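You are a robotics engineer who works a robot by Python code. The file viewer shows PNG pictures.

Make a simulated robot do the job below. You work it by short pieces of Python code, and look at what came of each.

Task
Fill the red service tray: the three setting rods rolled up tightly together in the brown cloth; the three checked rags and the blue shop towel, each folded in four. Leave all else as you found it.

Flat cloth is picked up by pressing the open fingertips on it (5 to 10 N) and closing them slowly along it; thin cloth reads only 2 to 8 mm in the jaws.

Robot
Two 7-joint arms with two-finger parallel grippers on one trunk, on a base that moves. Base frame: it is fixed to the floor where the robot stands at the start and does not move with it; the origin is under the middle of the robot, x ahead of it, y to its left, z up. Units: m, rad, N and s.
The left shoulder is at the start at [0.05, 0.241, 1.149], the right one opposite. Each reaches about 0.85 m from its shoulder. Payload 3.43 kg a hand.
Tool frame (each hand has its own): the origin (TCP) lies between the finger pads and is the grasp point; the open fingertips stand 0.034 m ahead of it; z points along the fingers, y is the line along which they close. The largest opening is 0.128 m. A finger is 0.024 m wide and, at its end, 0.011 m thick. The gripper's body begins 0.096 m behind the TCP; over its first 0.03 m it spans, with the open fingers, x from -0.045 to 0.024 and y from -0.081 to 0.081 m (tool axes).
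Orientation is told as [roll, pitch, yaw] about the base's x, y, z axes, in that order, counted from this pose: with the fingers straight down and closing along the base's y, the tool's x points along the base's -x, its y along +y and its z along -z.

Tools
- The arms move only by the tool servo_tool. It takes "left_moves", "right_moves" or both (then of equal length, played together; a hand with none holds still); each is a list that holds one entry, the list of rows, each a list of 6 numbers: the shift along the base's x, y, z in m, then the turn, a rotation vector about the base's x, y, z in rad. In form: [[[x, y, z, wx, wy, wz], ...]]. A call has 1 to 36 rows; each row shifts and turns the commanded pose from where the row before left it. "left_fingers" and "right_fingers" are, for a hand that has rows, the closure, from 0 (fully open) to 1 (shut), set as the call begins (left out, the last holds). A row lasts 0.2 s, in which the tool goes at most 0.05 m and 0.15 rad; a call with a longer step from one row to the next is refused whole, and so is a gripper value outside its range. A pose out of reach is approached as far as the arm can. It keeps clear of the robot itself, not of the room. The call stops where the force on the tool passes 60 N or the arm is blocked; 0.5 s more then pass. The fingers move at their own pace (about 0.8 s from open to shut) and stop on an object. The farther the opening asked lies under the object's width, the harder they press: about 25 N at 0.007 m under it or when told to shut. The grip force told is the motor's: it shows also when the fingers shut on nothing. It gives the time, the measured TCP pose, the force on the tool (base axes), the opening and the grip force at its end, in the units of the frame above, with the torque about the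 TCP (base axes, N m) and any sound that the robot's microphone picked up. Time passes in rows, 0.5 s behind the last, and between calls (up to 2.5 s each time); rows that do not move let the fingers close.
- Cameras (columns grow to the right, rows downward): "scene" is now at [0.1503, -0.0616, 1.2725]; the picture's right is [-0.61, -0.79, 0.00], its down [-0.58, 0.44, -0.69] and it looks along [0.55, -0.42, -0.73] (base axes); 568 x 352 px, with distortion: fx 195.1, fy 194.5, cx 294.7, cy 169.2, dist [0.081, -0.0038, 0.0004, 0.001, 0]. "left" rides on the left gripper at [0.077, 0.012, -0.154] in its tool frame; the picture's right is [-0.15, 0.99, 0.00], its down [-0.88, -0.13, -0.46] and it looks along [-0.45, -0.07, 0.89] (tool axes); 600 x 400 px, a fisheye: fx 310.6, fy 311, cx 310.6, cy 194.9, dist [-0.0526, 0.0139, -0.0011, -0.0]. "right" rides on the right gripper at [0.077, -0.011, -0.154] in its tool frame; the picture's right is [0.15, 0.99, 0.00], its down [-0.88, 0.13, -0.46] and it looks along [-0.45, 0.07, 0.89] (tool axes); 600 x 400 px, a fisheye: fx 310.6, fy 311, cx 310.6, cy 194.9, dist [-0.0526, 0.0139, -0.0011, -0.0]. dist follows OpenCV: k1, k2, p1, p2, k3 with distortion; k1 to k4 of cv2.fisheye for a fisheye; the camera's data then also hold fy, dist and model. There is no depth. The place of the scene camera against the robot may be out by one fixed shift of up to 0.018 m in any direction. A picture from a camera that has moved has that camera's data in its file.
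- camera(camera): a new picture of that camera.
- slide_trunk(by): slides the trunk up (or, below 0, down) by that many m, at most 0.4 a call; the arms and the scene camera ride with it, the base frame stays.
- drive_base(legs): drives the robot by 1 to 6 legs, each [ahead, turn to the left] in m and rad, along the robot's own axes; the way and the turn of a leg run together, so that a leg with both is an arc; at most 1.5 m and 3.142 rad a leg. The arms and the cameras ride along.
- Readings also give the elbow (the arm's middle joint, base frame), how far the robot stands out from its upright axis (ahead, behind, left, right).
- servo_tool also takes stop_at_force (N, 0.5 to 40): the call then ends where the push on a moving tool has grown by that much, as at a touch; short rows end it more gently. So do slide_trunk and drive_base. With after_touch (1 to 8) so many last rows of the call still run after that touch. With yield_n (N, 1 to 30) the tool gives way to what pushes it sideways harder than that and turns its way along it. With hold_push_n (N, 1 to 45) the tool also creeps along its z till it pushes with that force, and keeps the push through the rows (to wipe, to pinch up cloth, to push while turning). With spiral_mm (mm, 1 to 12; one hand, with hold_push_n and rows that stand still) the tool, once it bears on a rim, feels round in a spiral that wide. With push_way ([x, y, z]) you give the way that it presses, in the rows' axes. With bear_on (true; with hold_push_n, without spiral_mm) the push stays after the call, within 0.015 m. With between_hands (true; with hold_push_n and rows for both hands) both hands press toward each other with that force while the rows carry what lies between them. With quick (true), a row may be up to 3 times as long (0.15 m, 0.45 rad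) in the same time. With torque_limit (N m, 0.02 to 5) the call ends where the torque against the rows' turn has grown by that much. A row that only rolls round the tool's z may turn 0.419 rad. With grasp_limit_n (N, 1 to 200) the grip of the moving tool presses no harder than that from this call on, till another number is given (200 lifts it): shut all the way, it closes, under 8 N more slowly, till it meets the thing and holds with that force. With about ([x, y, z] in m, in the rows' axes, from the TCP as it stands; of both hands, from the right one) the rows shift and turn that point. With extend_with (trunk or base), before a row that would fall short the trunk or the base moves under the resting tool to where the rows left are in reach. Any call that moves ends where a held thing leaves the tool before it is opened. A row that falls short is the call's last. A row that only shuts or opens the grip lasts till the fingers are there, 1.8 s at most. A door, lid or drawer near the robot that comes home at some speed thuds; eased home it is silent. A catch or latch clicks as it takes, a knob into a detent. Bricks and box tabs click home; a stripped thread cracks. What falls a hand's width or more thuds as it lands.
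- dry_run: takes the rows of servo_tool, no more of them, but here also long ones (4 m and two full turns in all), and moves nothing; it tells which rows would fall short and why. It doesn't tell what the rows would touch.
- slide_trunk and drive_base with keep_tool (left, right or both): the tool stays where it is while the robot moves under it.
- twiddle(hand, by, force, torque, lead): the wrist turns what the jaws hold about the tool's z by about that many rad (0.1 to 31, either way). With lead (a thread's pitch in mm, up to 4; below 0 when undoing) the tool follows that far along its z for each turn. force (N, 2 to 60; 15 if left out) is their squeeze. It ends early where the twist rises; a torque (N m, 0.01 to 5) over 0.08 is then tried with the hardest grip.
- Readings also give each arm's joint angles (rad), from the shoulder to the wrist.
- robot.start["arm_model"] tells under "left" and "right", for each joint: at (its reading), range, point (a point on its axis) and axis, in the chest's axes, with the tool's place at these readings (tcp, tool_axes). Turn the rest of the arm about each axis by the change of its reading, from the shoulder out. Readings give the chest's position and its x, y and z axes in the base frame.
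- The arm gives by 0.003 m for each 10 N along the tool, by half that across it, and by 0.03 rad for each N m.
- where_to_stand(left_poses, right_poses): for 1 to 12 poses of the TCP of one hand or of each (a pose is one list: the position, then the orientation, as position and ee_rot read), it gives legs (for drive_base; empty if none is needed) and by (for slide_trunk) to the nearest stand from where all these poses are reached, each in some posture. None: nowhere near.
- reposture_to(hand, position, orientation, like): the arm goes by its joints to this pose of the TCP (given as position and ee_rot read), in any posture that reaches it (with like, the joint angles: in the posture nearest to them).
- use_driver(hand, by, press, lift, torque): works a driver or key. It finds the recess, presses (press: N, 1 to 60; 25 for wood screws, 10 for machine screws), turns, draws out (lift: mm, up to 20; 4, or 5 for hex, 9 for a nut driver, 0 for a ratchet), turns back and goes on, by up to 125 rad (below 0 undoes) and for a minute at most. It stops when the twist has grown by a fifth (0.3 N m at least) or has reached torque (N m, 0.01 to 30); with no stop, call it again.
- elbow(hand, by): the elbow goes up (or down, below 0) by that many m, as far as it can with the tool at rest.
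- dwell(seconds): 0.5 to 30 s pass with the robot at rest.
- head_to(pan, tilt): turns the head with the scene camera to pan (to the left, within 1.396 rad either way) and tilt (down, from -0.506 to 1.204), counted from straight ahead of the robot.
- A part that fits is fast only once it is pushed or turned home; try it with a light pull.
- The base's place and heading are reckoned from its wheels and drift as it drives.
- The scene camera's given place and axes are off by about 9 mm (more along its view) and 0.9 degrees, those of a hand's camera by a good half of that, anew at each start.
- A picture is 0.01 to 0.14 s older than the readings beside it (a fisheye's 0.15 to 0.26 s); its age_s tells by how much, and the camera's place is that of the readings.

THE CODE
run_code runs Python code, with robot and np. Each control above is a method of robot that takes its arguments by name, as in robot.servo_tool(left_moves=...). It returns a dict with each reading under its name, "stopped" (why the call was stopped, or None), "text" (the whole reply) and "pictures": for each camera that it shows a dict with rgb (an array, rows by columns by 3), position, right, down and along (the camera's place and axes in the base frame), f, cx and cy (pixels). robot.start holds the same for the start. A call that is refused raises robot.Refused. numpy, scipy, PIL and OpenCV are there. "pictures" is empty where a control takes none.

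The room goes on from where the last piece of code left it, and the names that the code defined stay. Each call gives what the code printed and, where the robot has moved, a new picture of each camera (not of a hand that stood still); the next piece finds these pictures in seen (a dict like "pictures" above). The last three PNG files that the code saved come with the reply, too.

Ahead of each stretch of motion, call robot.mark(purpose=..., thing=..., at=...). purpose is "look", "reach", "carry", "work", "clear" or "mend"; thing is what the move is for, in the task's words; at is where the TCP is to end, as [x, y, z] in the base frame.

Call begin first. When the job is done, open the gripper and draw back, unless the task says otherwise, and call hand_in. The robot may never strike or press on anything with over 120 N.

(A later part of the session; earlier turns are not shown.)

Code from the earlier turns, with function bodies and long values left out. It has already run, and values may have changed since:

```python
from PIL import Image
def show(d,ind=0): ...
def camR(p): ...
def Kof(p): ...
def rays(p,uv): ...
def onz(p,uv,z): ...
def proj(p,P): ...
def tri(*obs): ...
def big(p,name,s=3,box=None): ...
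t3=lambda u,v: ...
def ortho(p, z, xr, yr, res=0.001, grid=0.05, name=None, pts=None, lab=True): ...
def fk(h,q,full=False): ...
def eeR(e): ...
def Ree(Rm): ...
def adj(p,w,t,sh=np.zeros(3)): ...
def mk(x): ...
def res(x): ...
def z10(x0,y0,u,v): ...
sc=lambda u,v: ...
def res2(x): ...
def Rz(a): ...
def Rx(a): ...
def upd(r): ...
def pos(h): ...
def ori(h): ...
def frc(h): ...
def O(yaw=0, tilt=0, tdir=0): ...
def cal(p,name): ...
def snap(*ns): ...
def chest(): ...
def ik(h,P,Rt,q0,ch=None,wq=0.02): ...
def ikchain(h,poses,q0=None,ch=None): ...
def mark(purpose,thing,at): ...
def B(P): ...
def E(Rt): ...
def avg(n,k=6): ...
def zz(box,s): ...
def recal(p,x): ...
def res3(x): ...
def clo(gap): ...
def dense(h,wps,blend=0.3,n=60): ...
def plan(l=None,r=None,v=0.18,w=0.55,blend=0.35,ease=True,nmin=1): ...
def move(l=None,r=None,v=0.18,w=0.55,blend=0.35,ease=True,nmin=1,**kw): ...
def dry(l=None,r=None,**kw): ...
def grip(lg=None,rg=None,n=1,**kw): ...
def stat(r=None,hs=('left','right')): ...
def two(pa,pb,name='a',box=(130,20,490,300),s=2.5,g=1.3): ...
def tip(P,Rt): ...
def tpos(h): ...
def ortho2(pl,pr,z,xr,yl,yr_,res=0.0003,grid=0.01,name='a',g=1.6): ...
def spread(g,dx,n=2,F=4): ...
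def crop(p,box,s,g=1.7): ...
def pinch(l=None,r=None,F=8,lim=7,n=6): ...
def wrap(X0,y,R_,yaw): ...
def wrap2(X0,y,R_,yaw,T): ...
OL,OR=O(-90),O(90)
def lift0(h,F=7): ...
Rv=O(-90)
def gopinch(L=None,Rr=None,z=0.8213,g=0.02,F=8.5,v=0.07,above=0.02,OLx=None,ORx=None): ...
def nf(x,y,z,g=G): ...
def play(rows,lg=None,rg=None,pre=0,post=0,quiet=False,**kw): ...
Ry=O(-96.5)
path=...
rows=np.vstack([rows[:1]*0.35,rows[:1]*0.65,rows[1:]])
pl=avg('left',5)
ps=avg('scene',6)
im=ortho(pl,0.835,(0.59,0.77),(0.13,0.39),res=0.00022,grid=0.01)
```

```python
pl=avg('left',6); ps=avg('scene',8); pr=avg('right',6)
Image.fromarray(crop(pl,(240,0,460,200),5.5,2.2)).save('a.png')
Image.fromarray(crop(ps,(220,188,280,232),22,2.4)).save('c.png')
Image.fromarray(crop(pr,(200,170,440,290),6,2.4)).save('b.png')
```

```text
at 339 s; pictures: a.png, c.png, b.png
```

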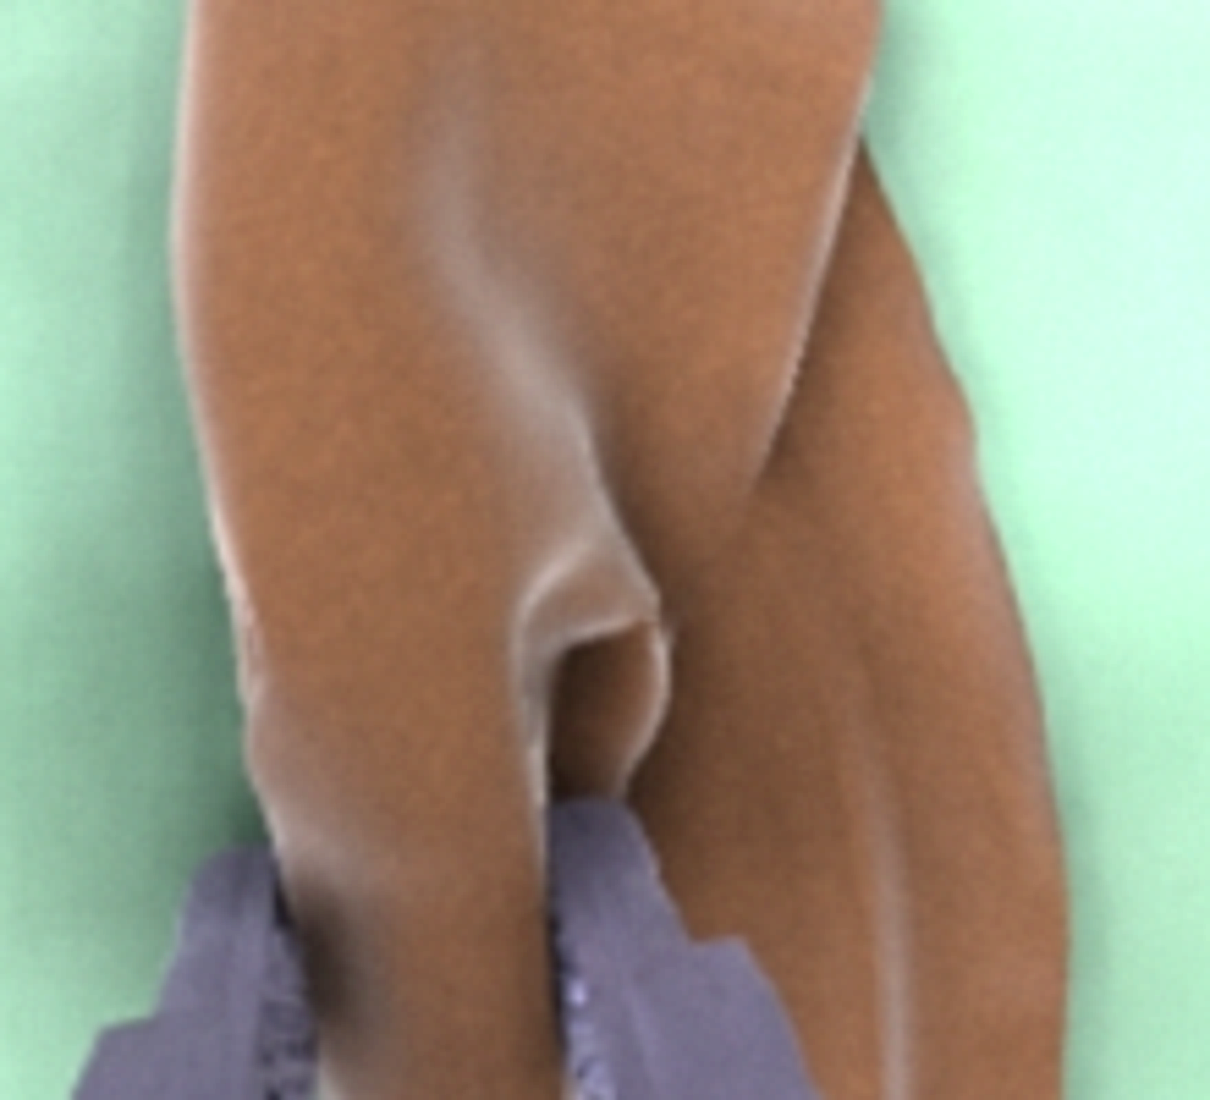

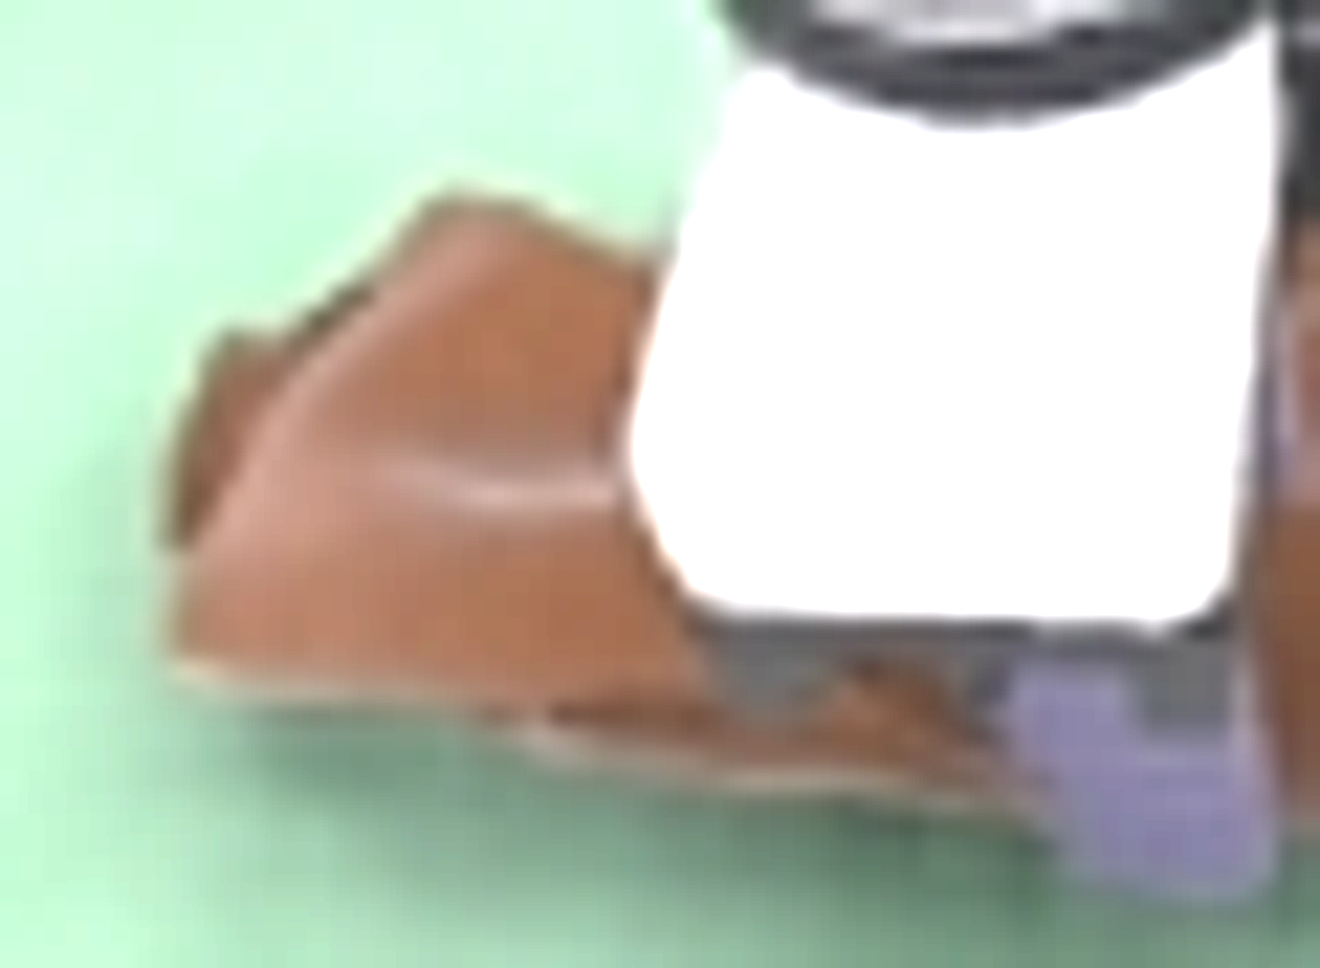

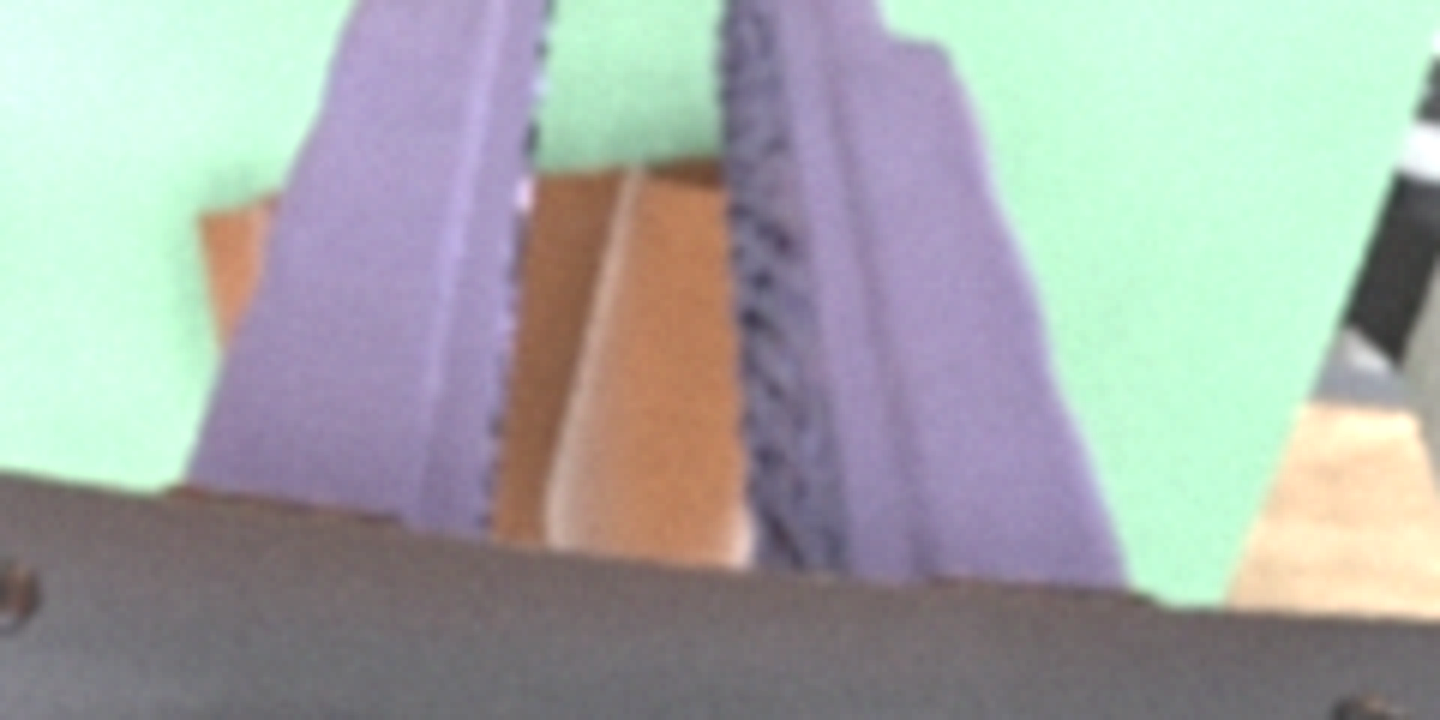

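```python
grip(lg=0.05,quiet=True)
mark('reach','tail of the brown cloth',(0.70,0.35,0.92))
move(l=[tip((0.654,0.235,0.878),Rv),tip((0.69,0.355,0.89),Rv)],r=[tip((0.70,0.08,0.895),OR),tip((0.715,0.135,0.885),OR)],v=0.15,blend=0.3,rg=0.04)
pl=avg('left',6); ps=avg('scene',8); pr=avg('right',6)
two(pl,pr,'a',box=(190,60,430,300),s=3.8,g=2.0)
ortho2(pl,pr,0.828,(0.61,0.78),(0.25,0.40),(0.09,0.24),res=0.0002,name='b',g=2.0)
Image.fromarray(crop(ps,(215,180,335,240),12,2.4)).save('c.png')
```

```text
l [0.6894 0.3557 0.9192] z [-0.01  0.01 -1.  ] F [ 1.2 -1.2 -0.4] gap 0.0499 0.0 q [ 1.2   0.8  -1.28  1.9   1.34 -1.68 -0.51]
  r [0.7153 0.1353 0.9192] z [ 0.  0. -1.] F [-0.4  0.2  0.4] gap 0.0405 0.0 q [ 1.39  0.25 -1.5   1.53  1.39 -1.58 -0.3 ]
at 345 s; pictures: scene, right, left, a.png, b.png, c.png
```

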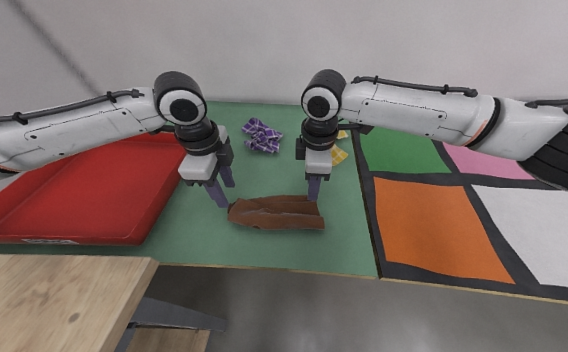

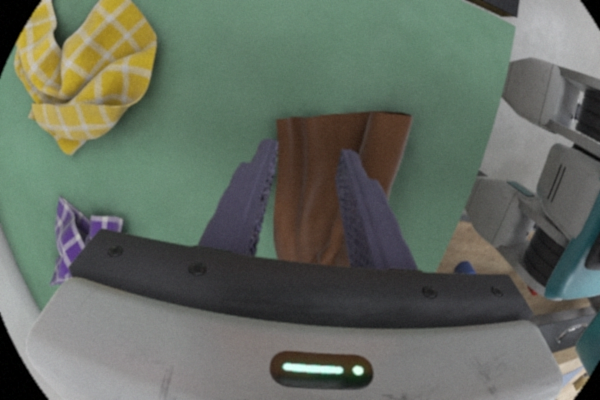

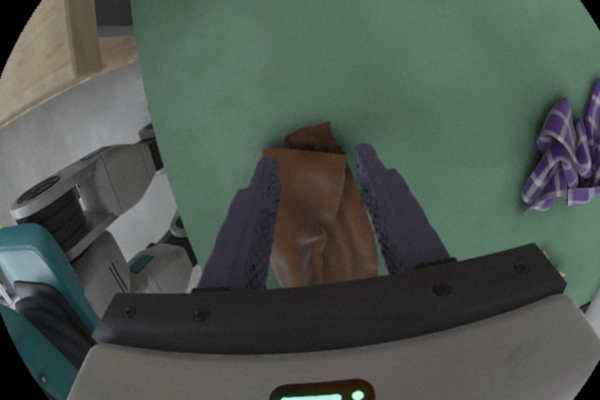

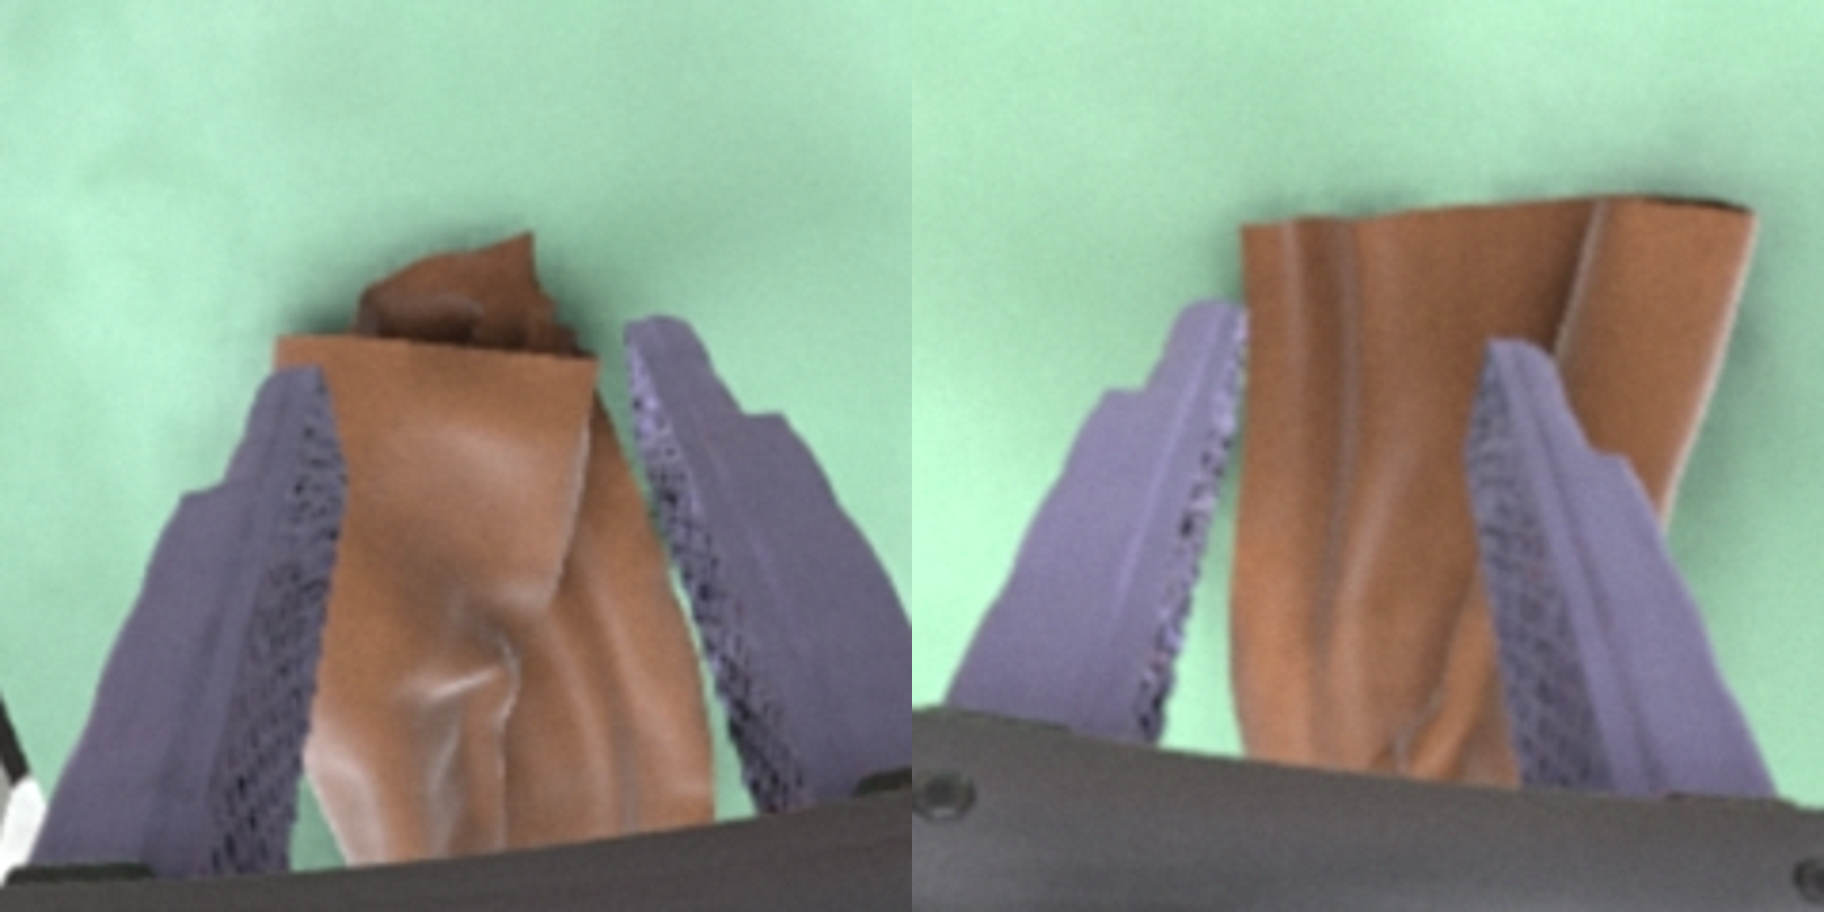

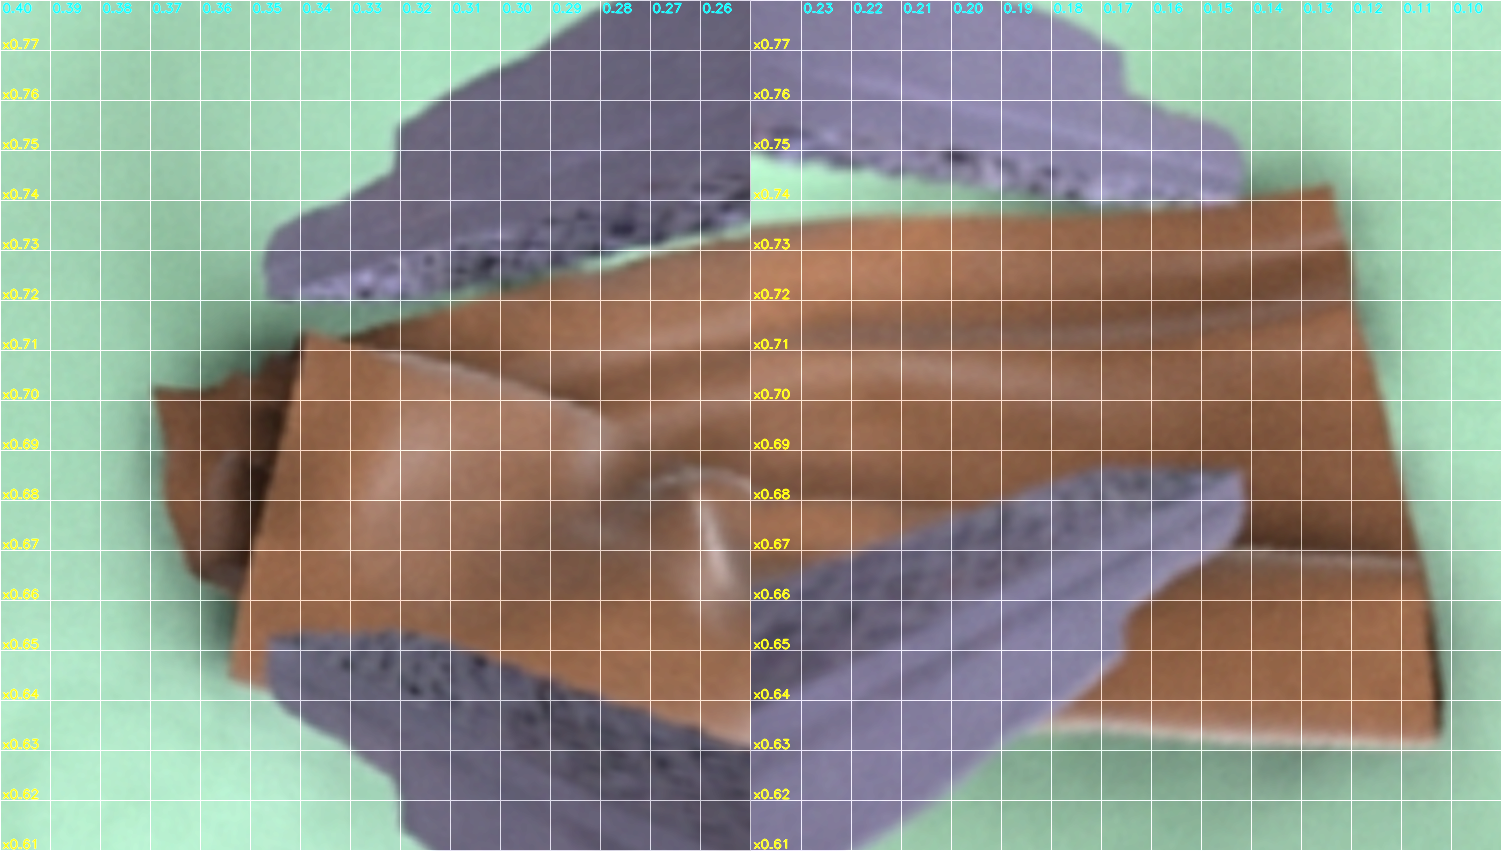

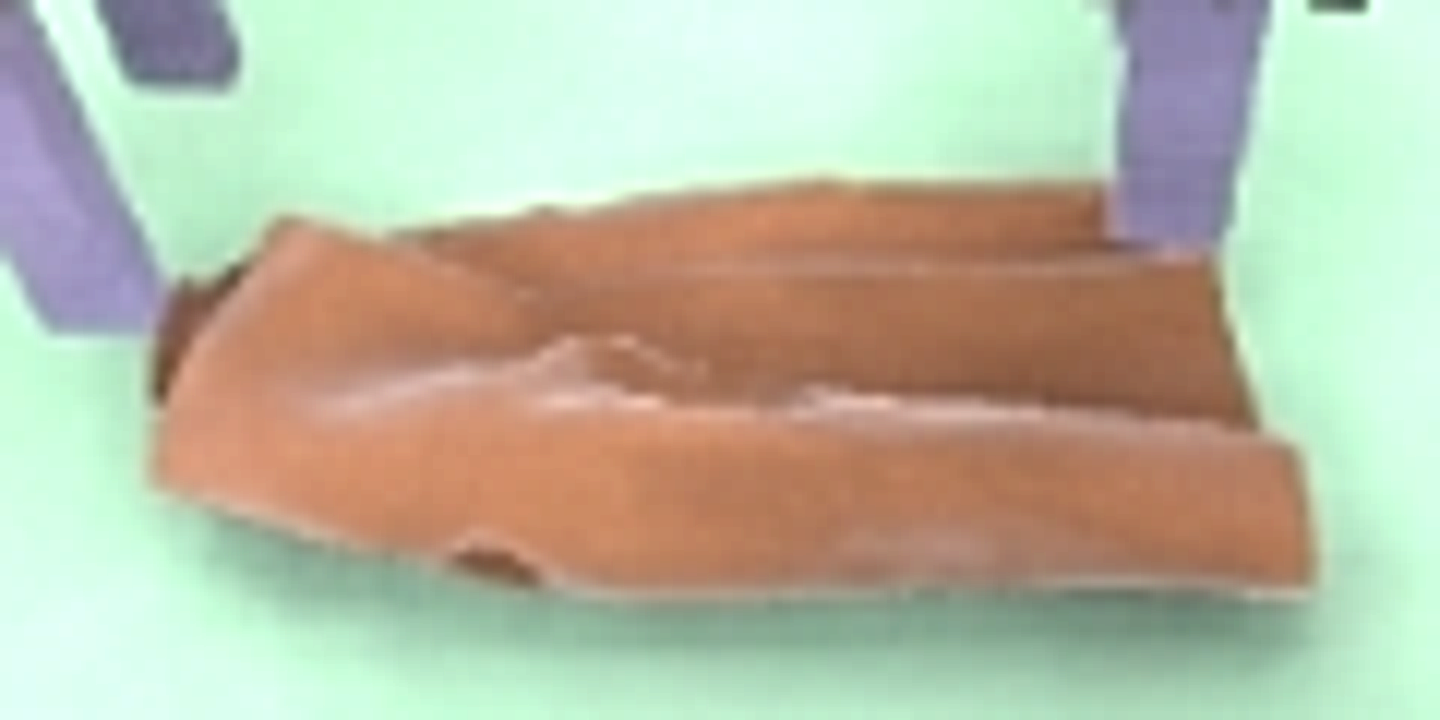

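```python
ims=[ortho(pl,0.842,(0.61,0.73),(0.17,0.38),res=0.0002,grid=0.01),ortho(ps,0.842,(0.61,0.73),(0.17,0.38),res=0.0002,grid=0.01)]
Image.fromarray(np.clip(np.vstack(ims)*2.2,0,255).astype(np.uint8)).save('a.png')
print(pl['position'],ps['position'])
Image.fromarray(crop(pl,(255,190,390,295),9,2.4)).save('b.png')
```

```text
[0.6959 0.429  1.072 ] [0.4244 0.1652 1.3202]
at 345 s; pictures: a.png, b.png
```

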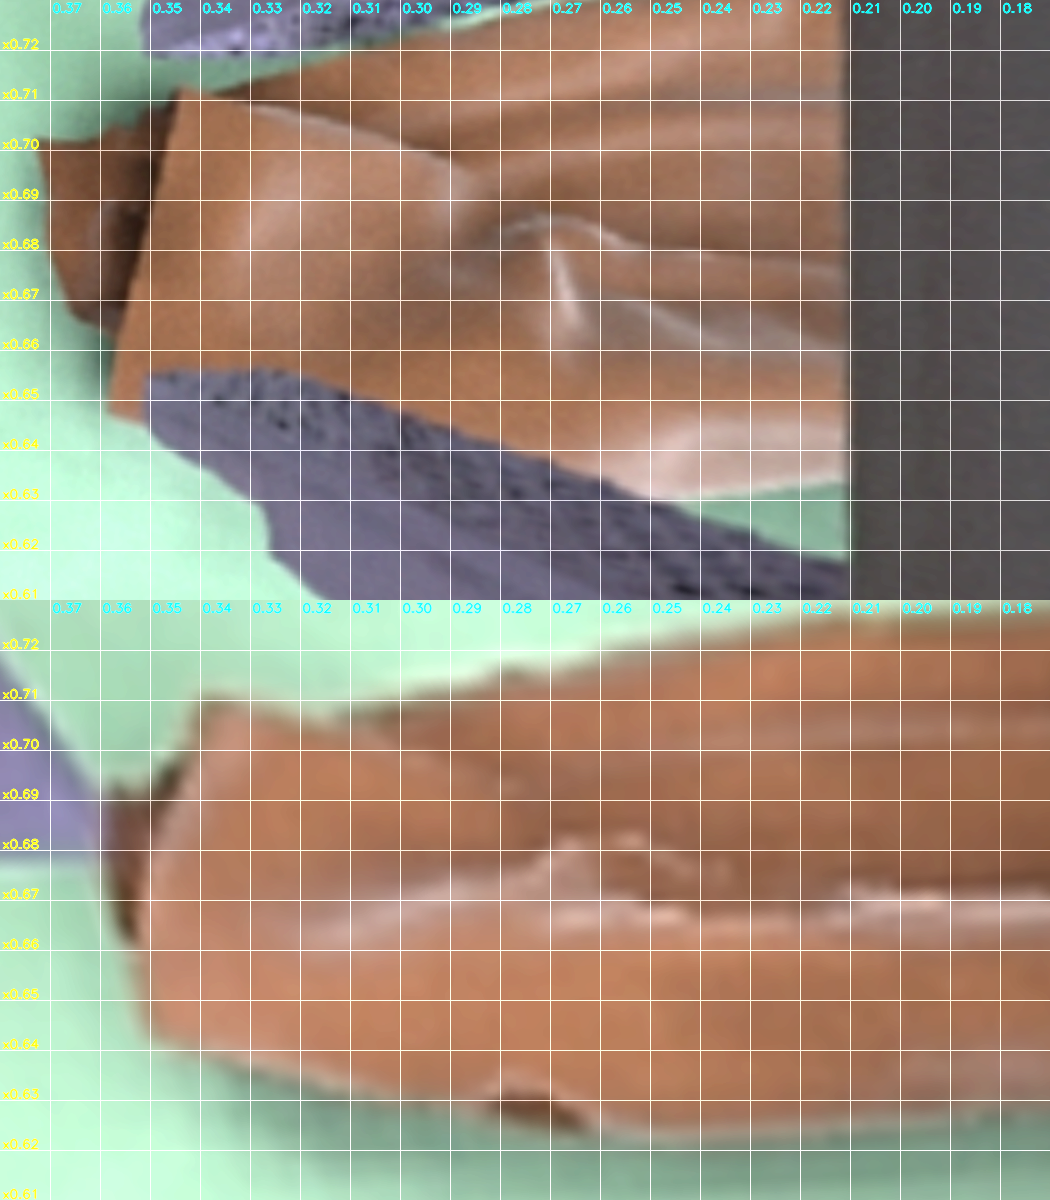

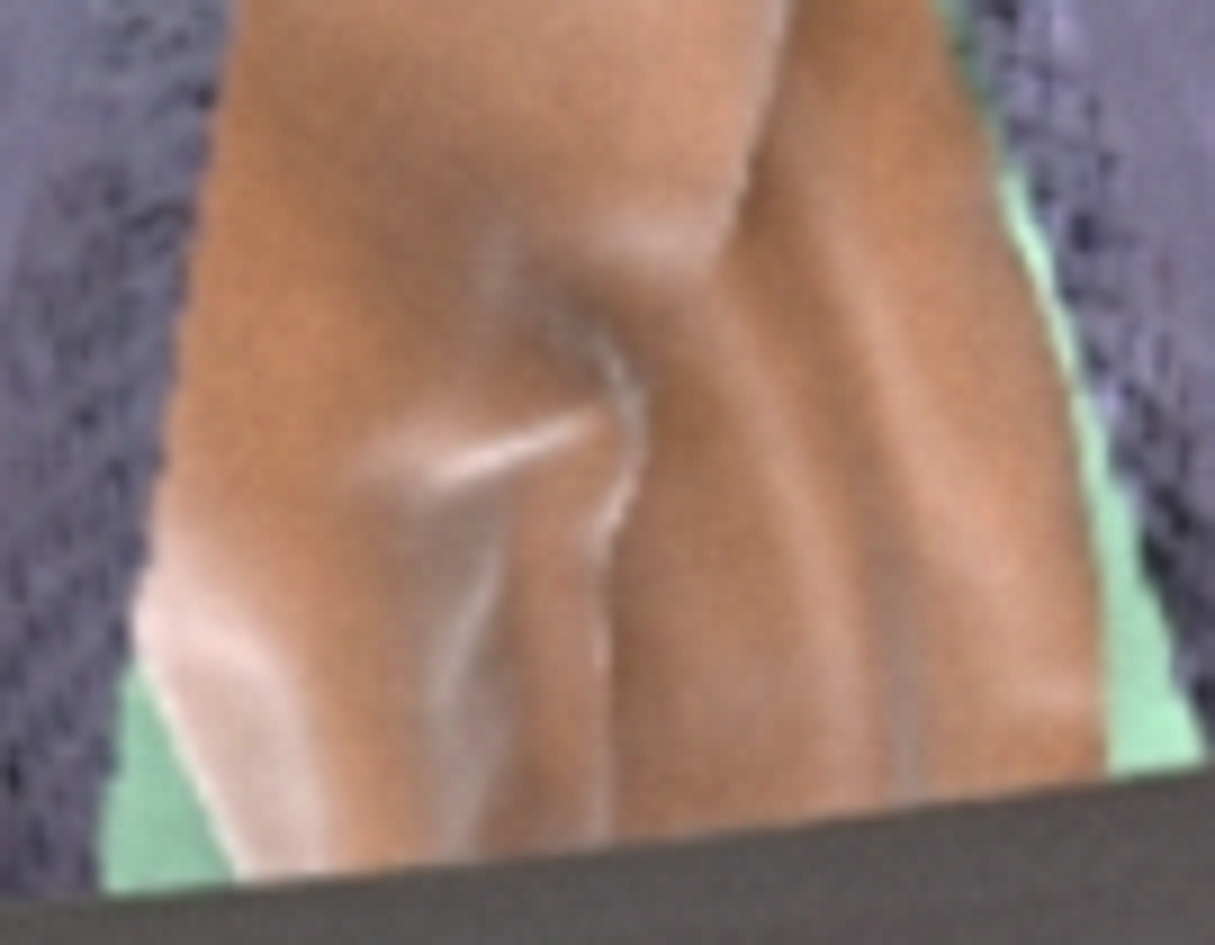

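```python
gopinch((0.688,0.3605),(0.7255,0.139),above=0.03)
pl=avg('left',4); pr=avg('right',4); ps=avg('scene',6)
two(pl,pr,'a',box=(190,60,430,300),s=3.8,g=2.0)
```

```text
l [0.6893 0.3605 0.8569] z [ 0.   -0.01 -1.  ] F [-0.2  0.8  9.1] gap 0.0035 8.7 q [ 1.09  0.81 -1.33  1.85  1.23 -1.54 -0.56]
  r [0.7255 0.1397 0.8551] z [ 0. -0. -1.] F [-0.6  1.   7.2] gap 0.0023 8.4 q [ 1.3   0.2  -1.58  1.4   1.32 -1.47 -0.37]
at 352 s; pictures: scene, right, left, a.png
```

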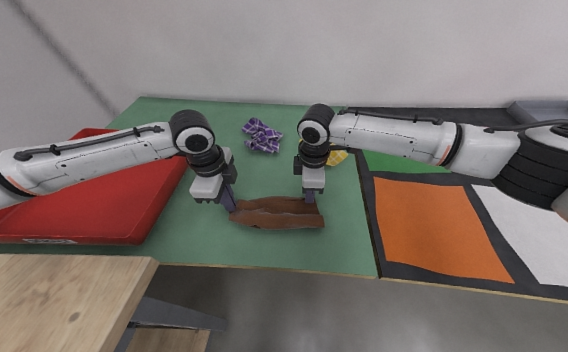

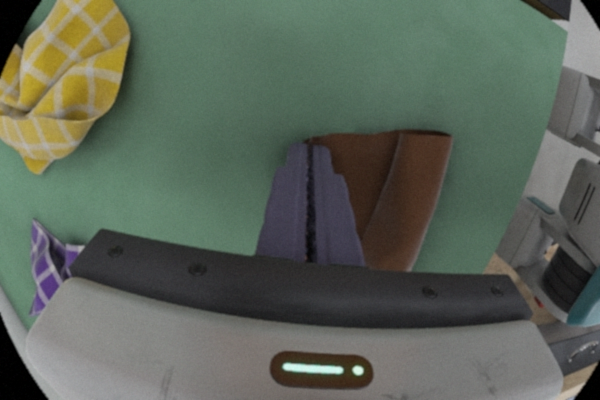

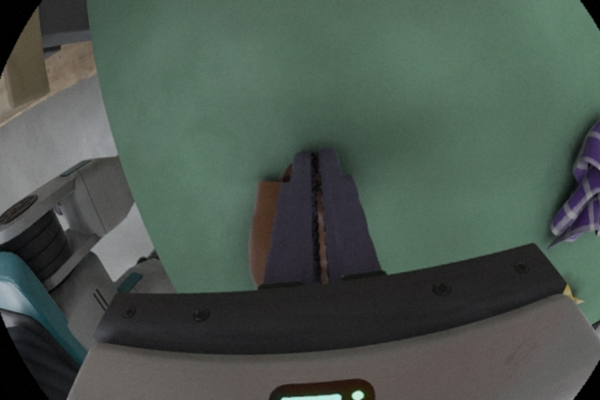

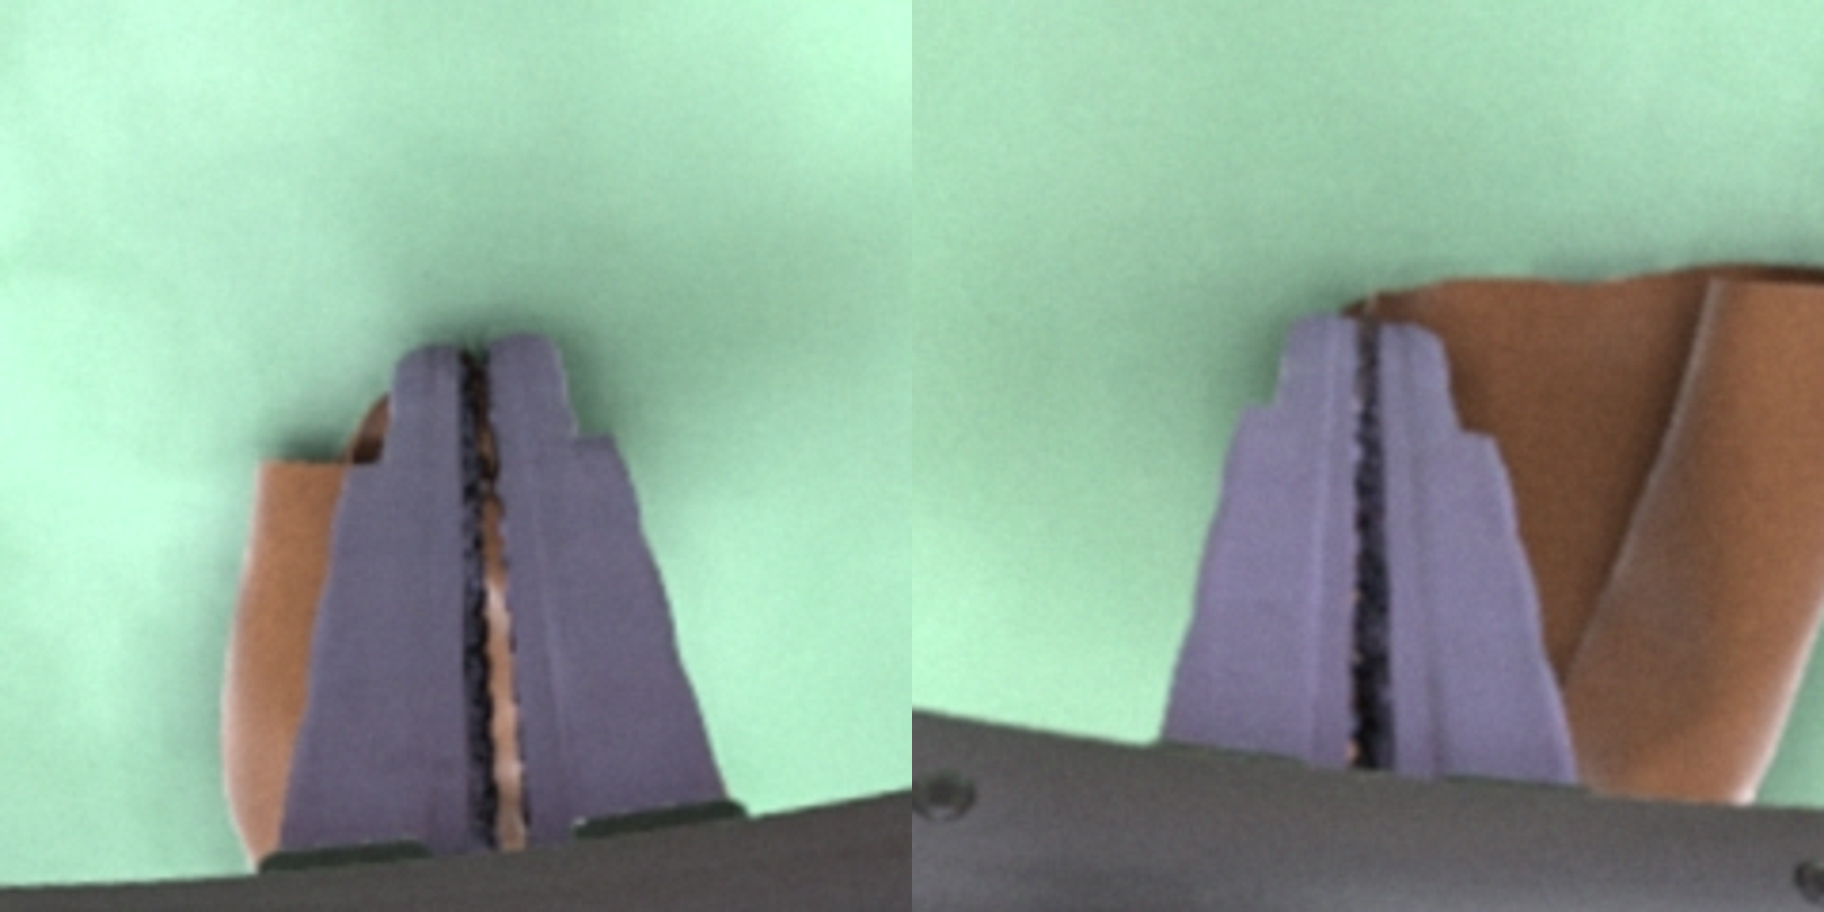

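```python
mark('work','brown cloth round the rods',(0.728,0.352,0.868))
move(l=[tip((0.70,0.360,0.831),Rv),tip((0.728,0.352,0.834),Rv)],r=[tip((0.724,0.136,0.828),OR),tip((0.722,0.130,0.83),OR)],v=0.035,lg=0,rg=0,grasp_limit_n=14,pre=1)
pl=avg('left',5); pr=avg('right',5); ps=avg('scene',6)
ortho2(pl,pr,0.835,(0.61,0.76),(0.25,0.39),(0.08,0.22),res=0.0002,name='b',g=2.0)
Image.fromarray(crop(ps,(215,180,335,240),12,2.4)).save('c.png')
```

```text
l [0.7269 0.3524 0.8662] z [-0.01  0.01 -1.  ] F [-1.7 -0.6 -0.5] gap 0.0021 15.5 q [ 1.14  0.71 -1.32  1.69  1.25 -1.58 -0.64]
  r [0.7222 0.1293 0.8615] z [-0.  0. -1.] F [-1.1  2.   0.8] gap 0.0021 14.0 q [ 1.31  0.24 -1.57  1.45  1.33 -1.48 -0.36]
at 354 s; pictures: scene, right, left, b.png, c.png
```

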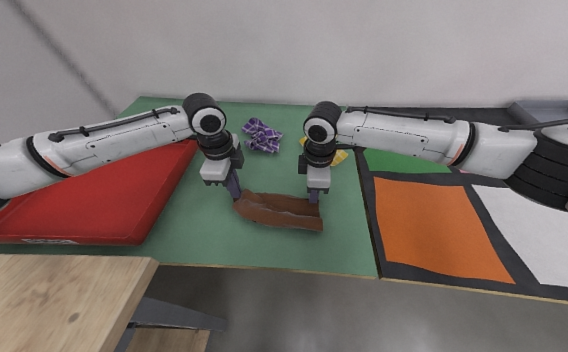

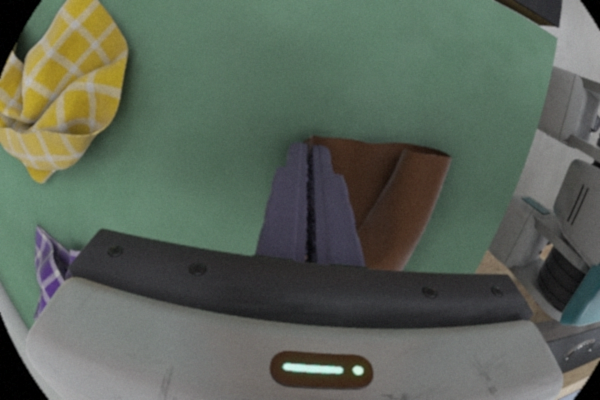

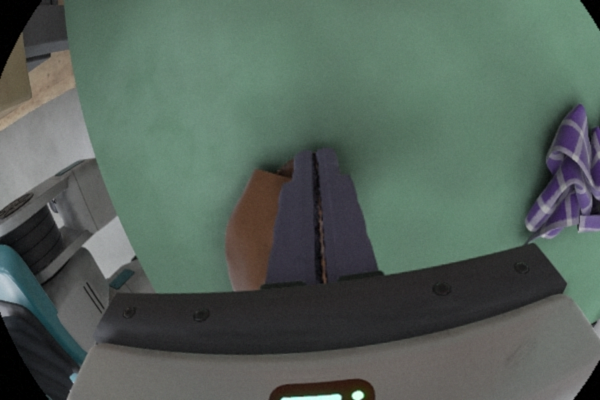

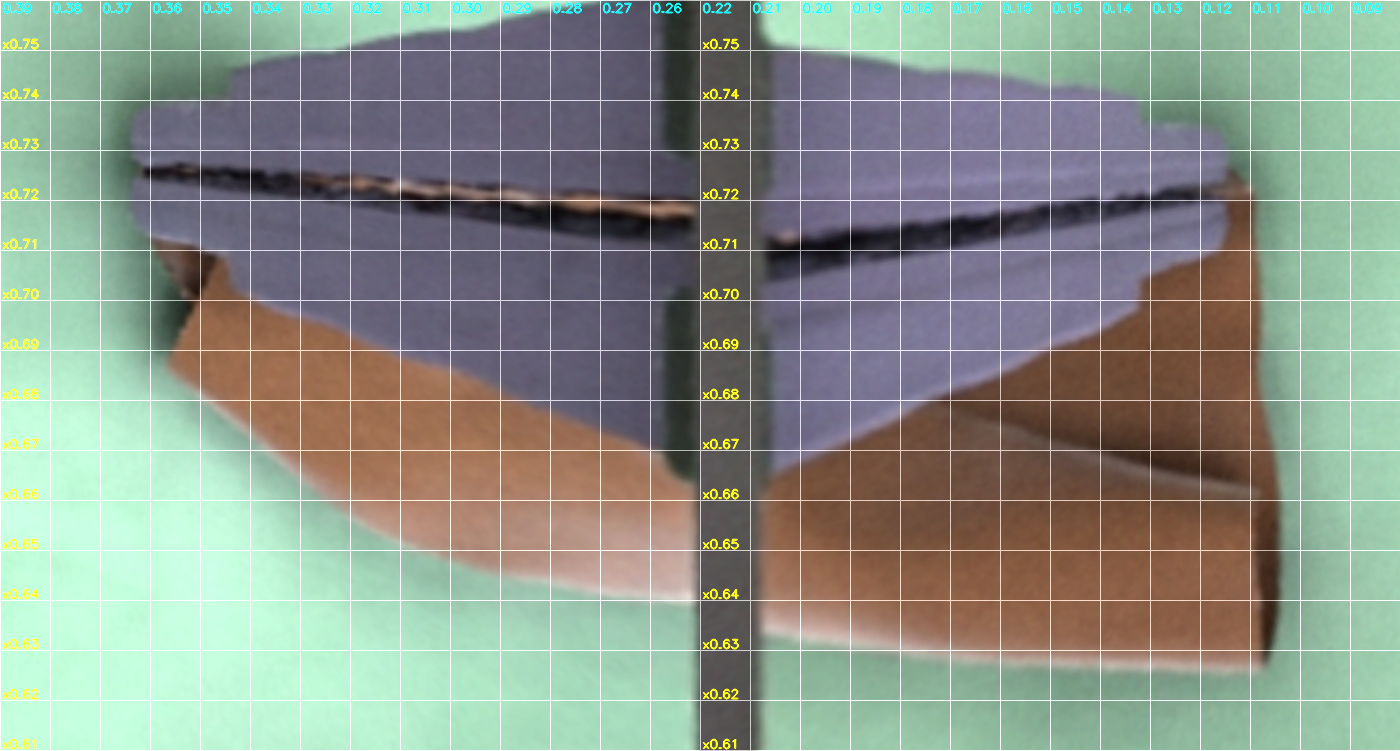

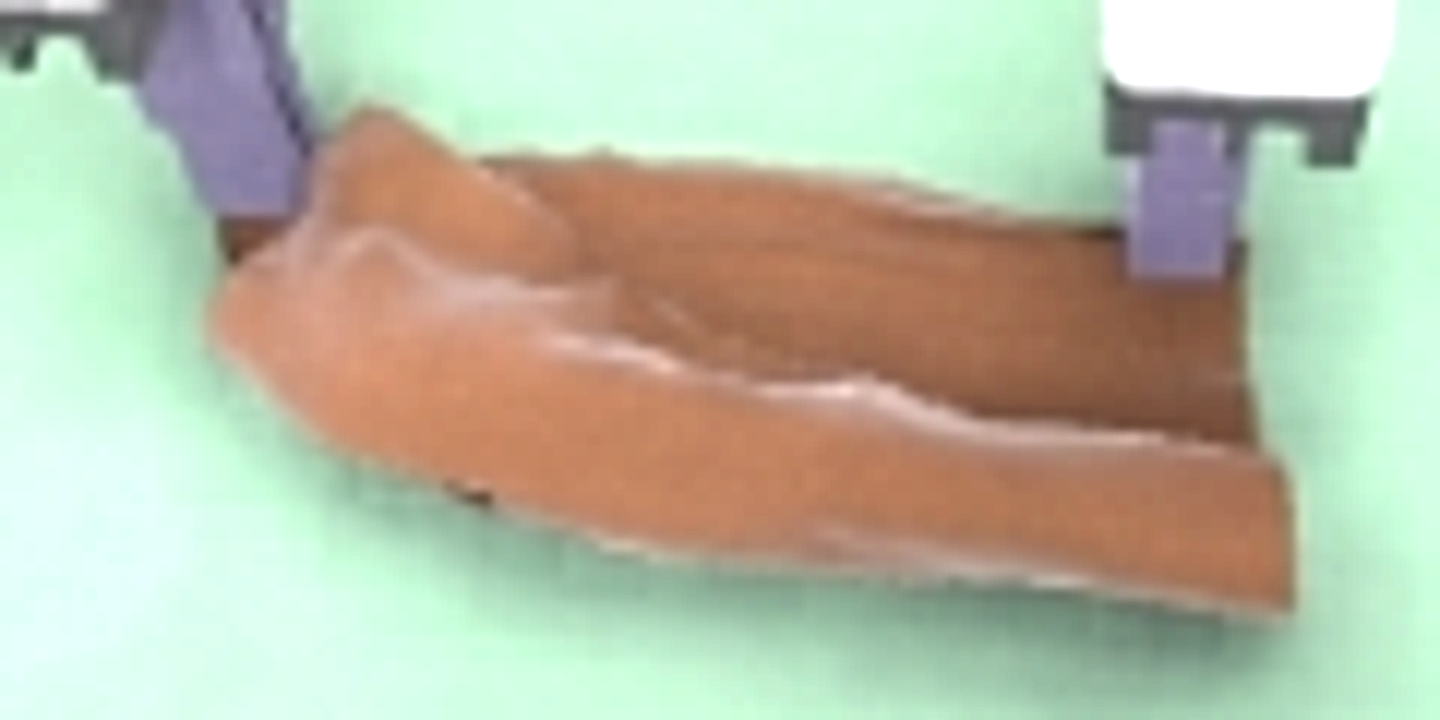

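```python
move(l=[tip((0.716,0.352,0.862),Rv),tip((0.69,0.353,0.880),Rv),tip((0.662,0.354,0.878),O(-90,8,0))],
     r=[tip((0.703,0.129,0.866),OR),tip((0.668,0.130,0.883),OR),tip((0.640,0.131,0.873),O(90,8,0))],v=0.05)
pl=avg('left',5); pr=avg('right',5); ps=avg('scene',6)
two(pl,pr,'a',box=(190,60,430,300),s=3.8,g=2.0)
Image.fromarray(crop(ps,(215,180,335,240),12,2.4)).save('c.png')
```

```text
l [0.6572 0.3536 0.9115] z [ 0.14  0.01 -0.99] F [ 2.5 -1.5  1.6] gap 0.0021 15.8 q [ 1.12  0.9  -1.28  2.15  1.17 -1.61 -0.37]
  r [0.6352 0.1309 0.907 ] z [ 0.13 -0.   -0.99] F [ 0.   1.8 -1.2] gap 0.0021 13.9 q [ 1.36  0.33 -1.58  1.96  1.22 -1.58  0.05]
at 359 s; pictures: scene, right, left, a.png, c.png
```

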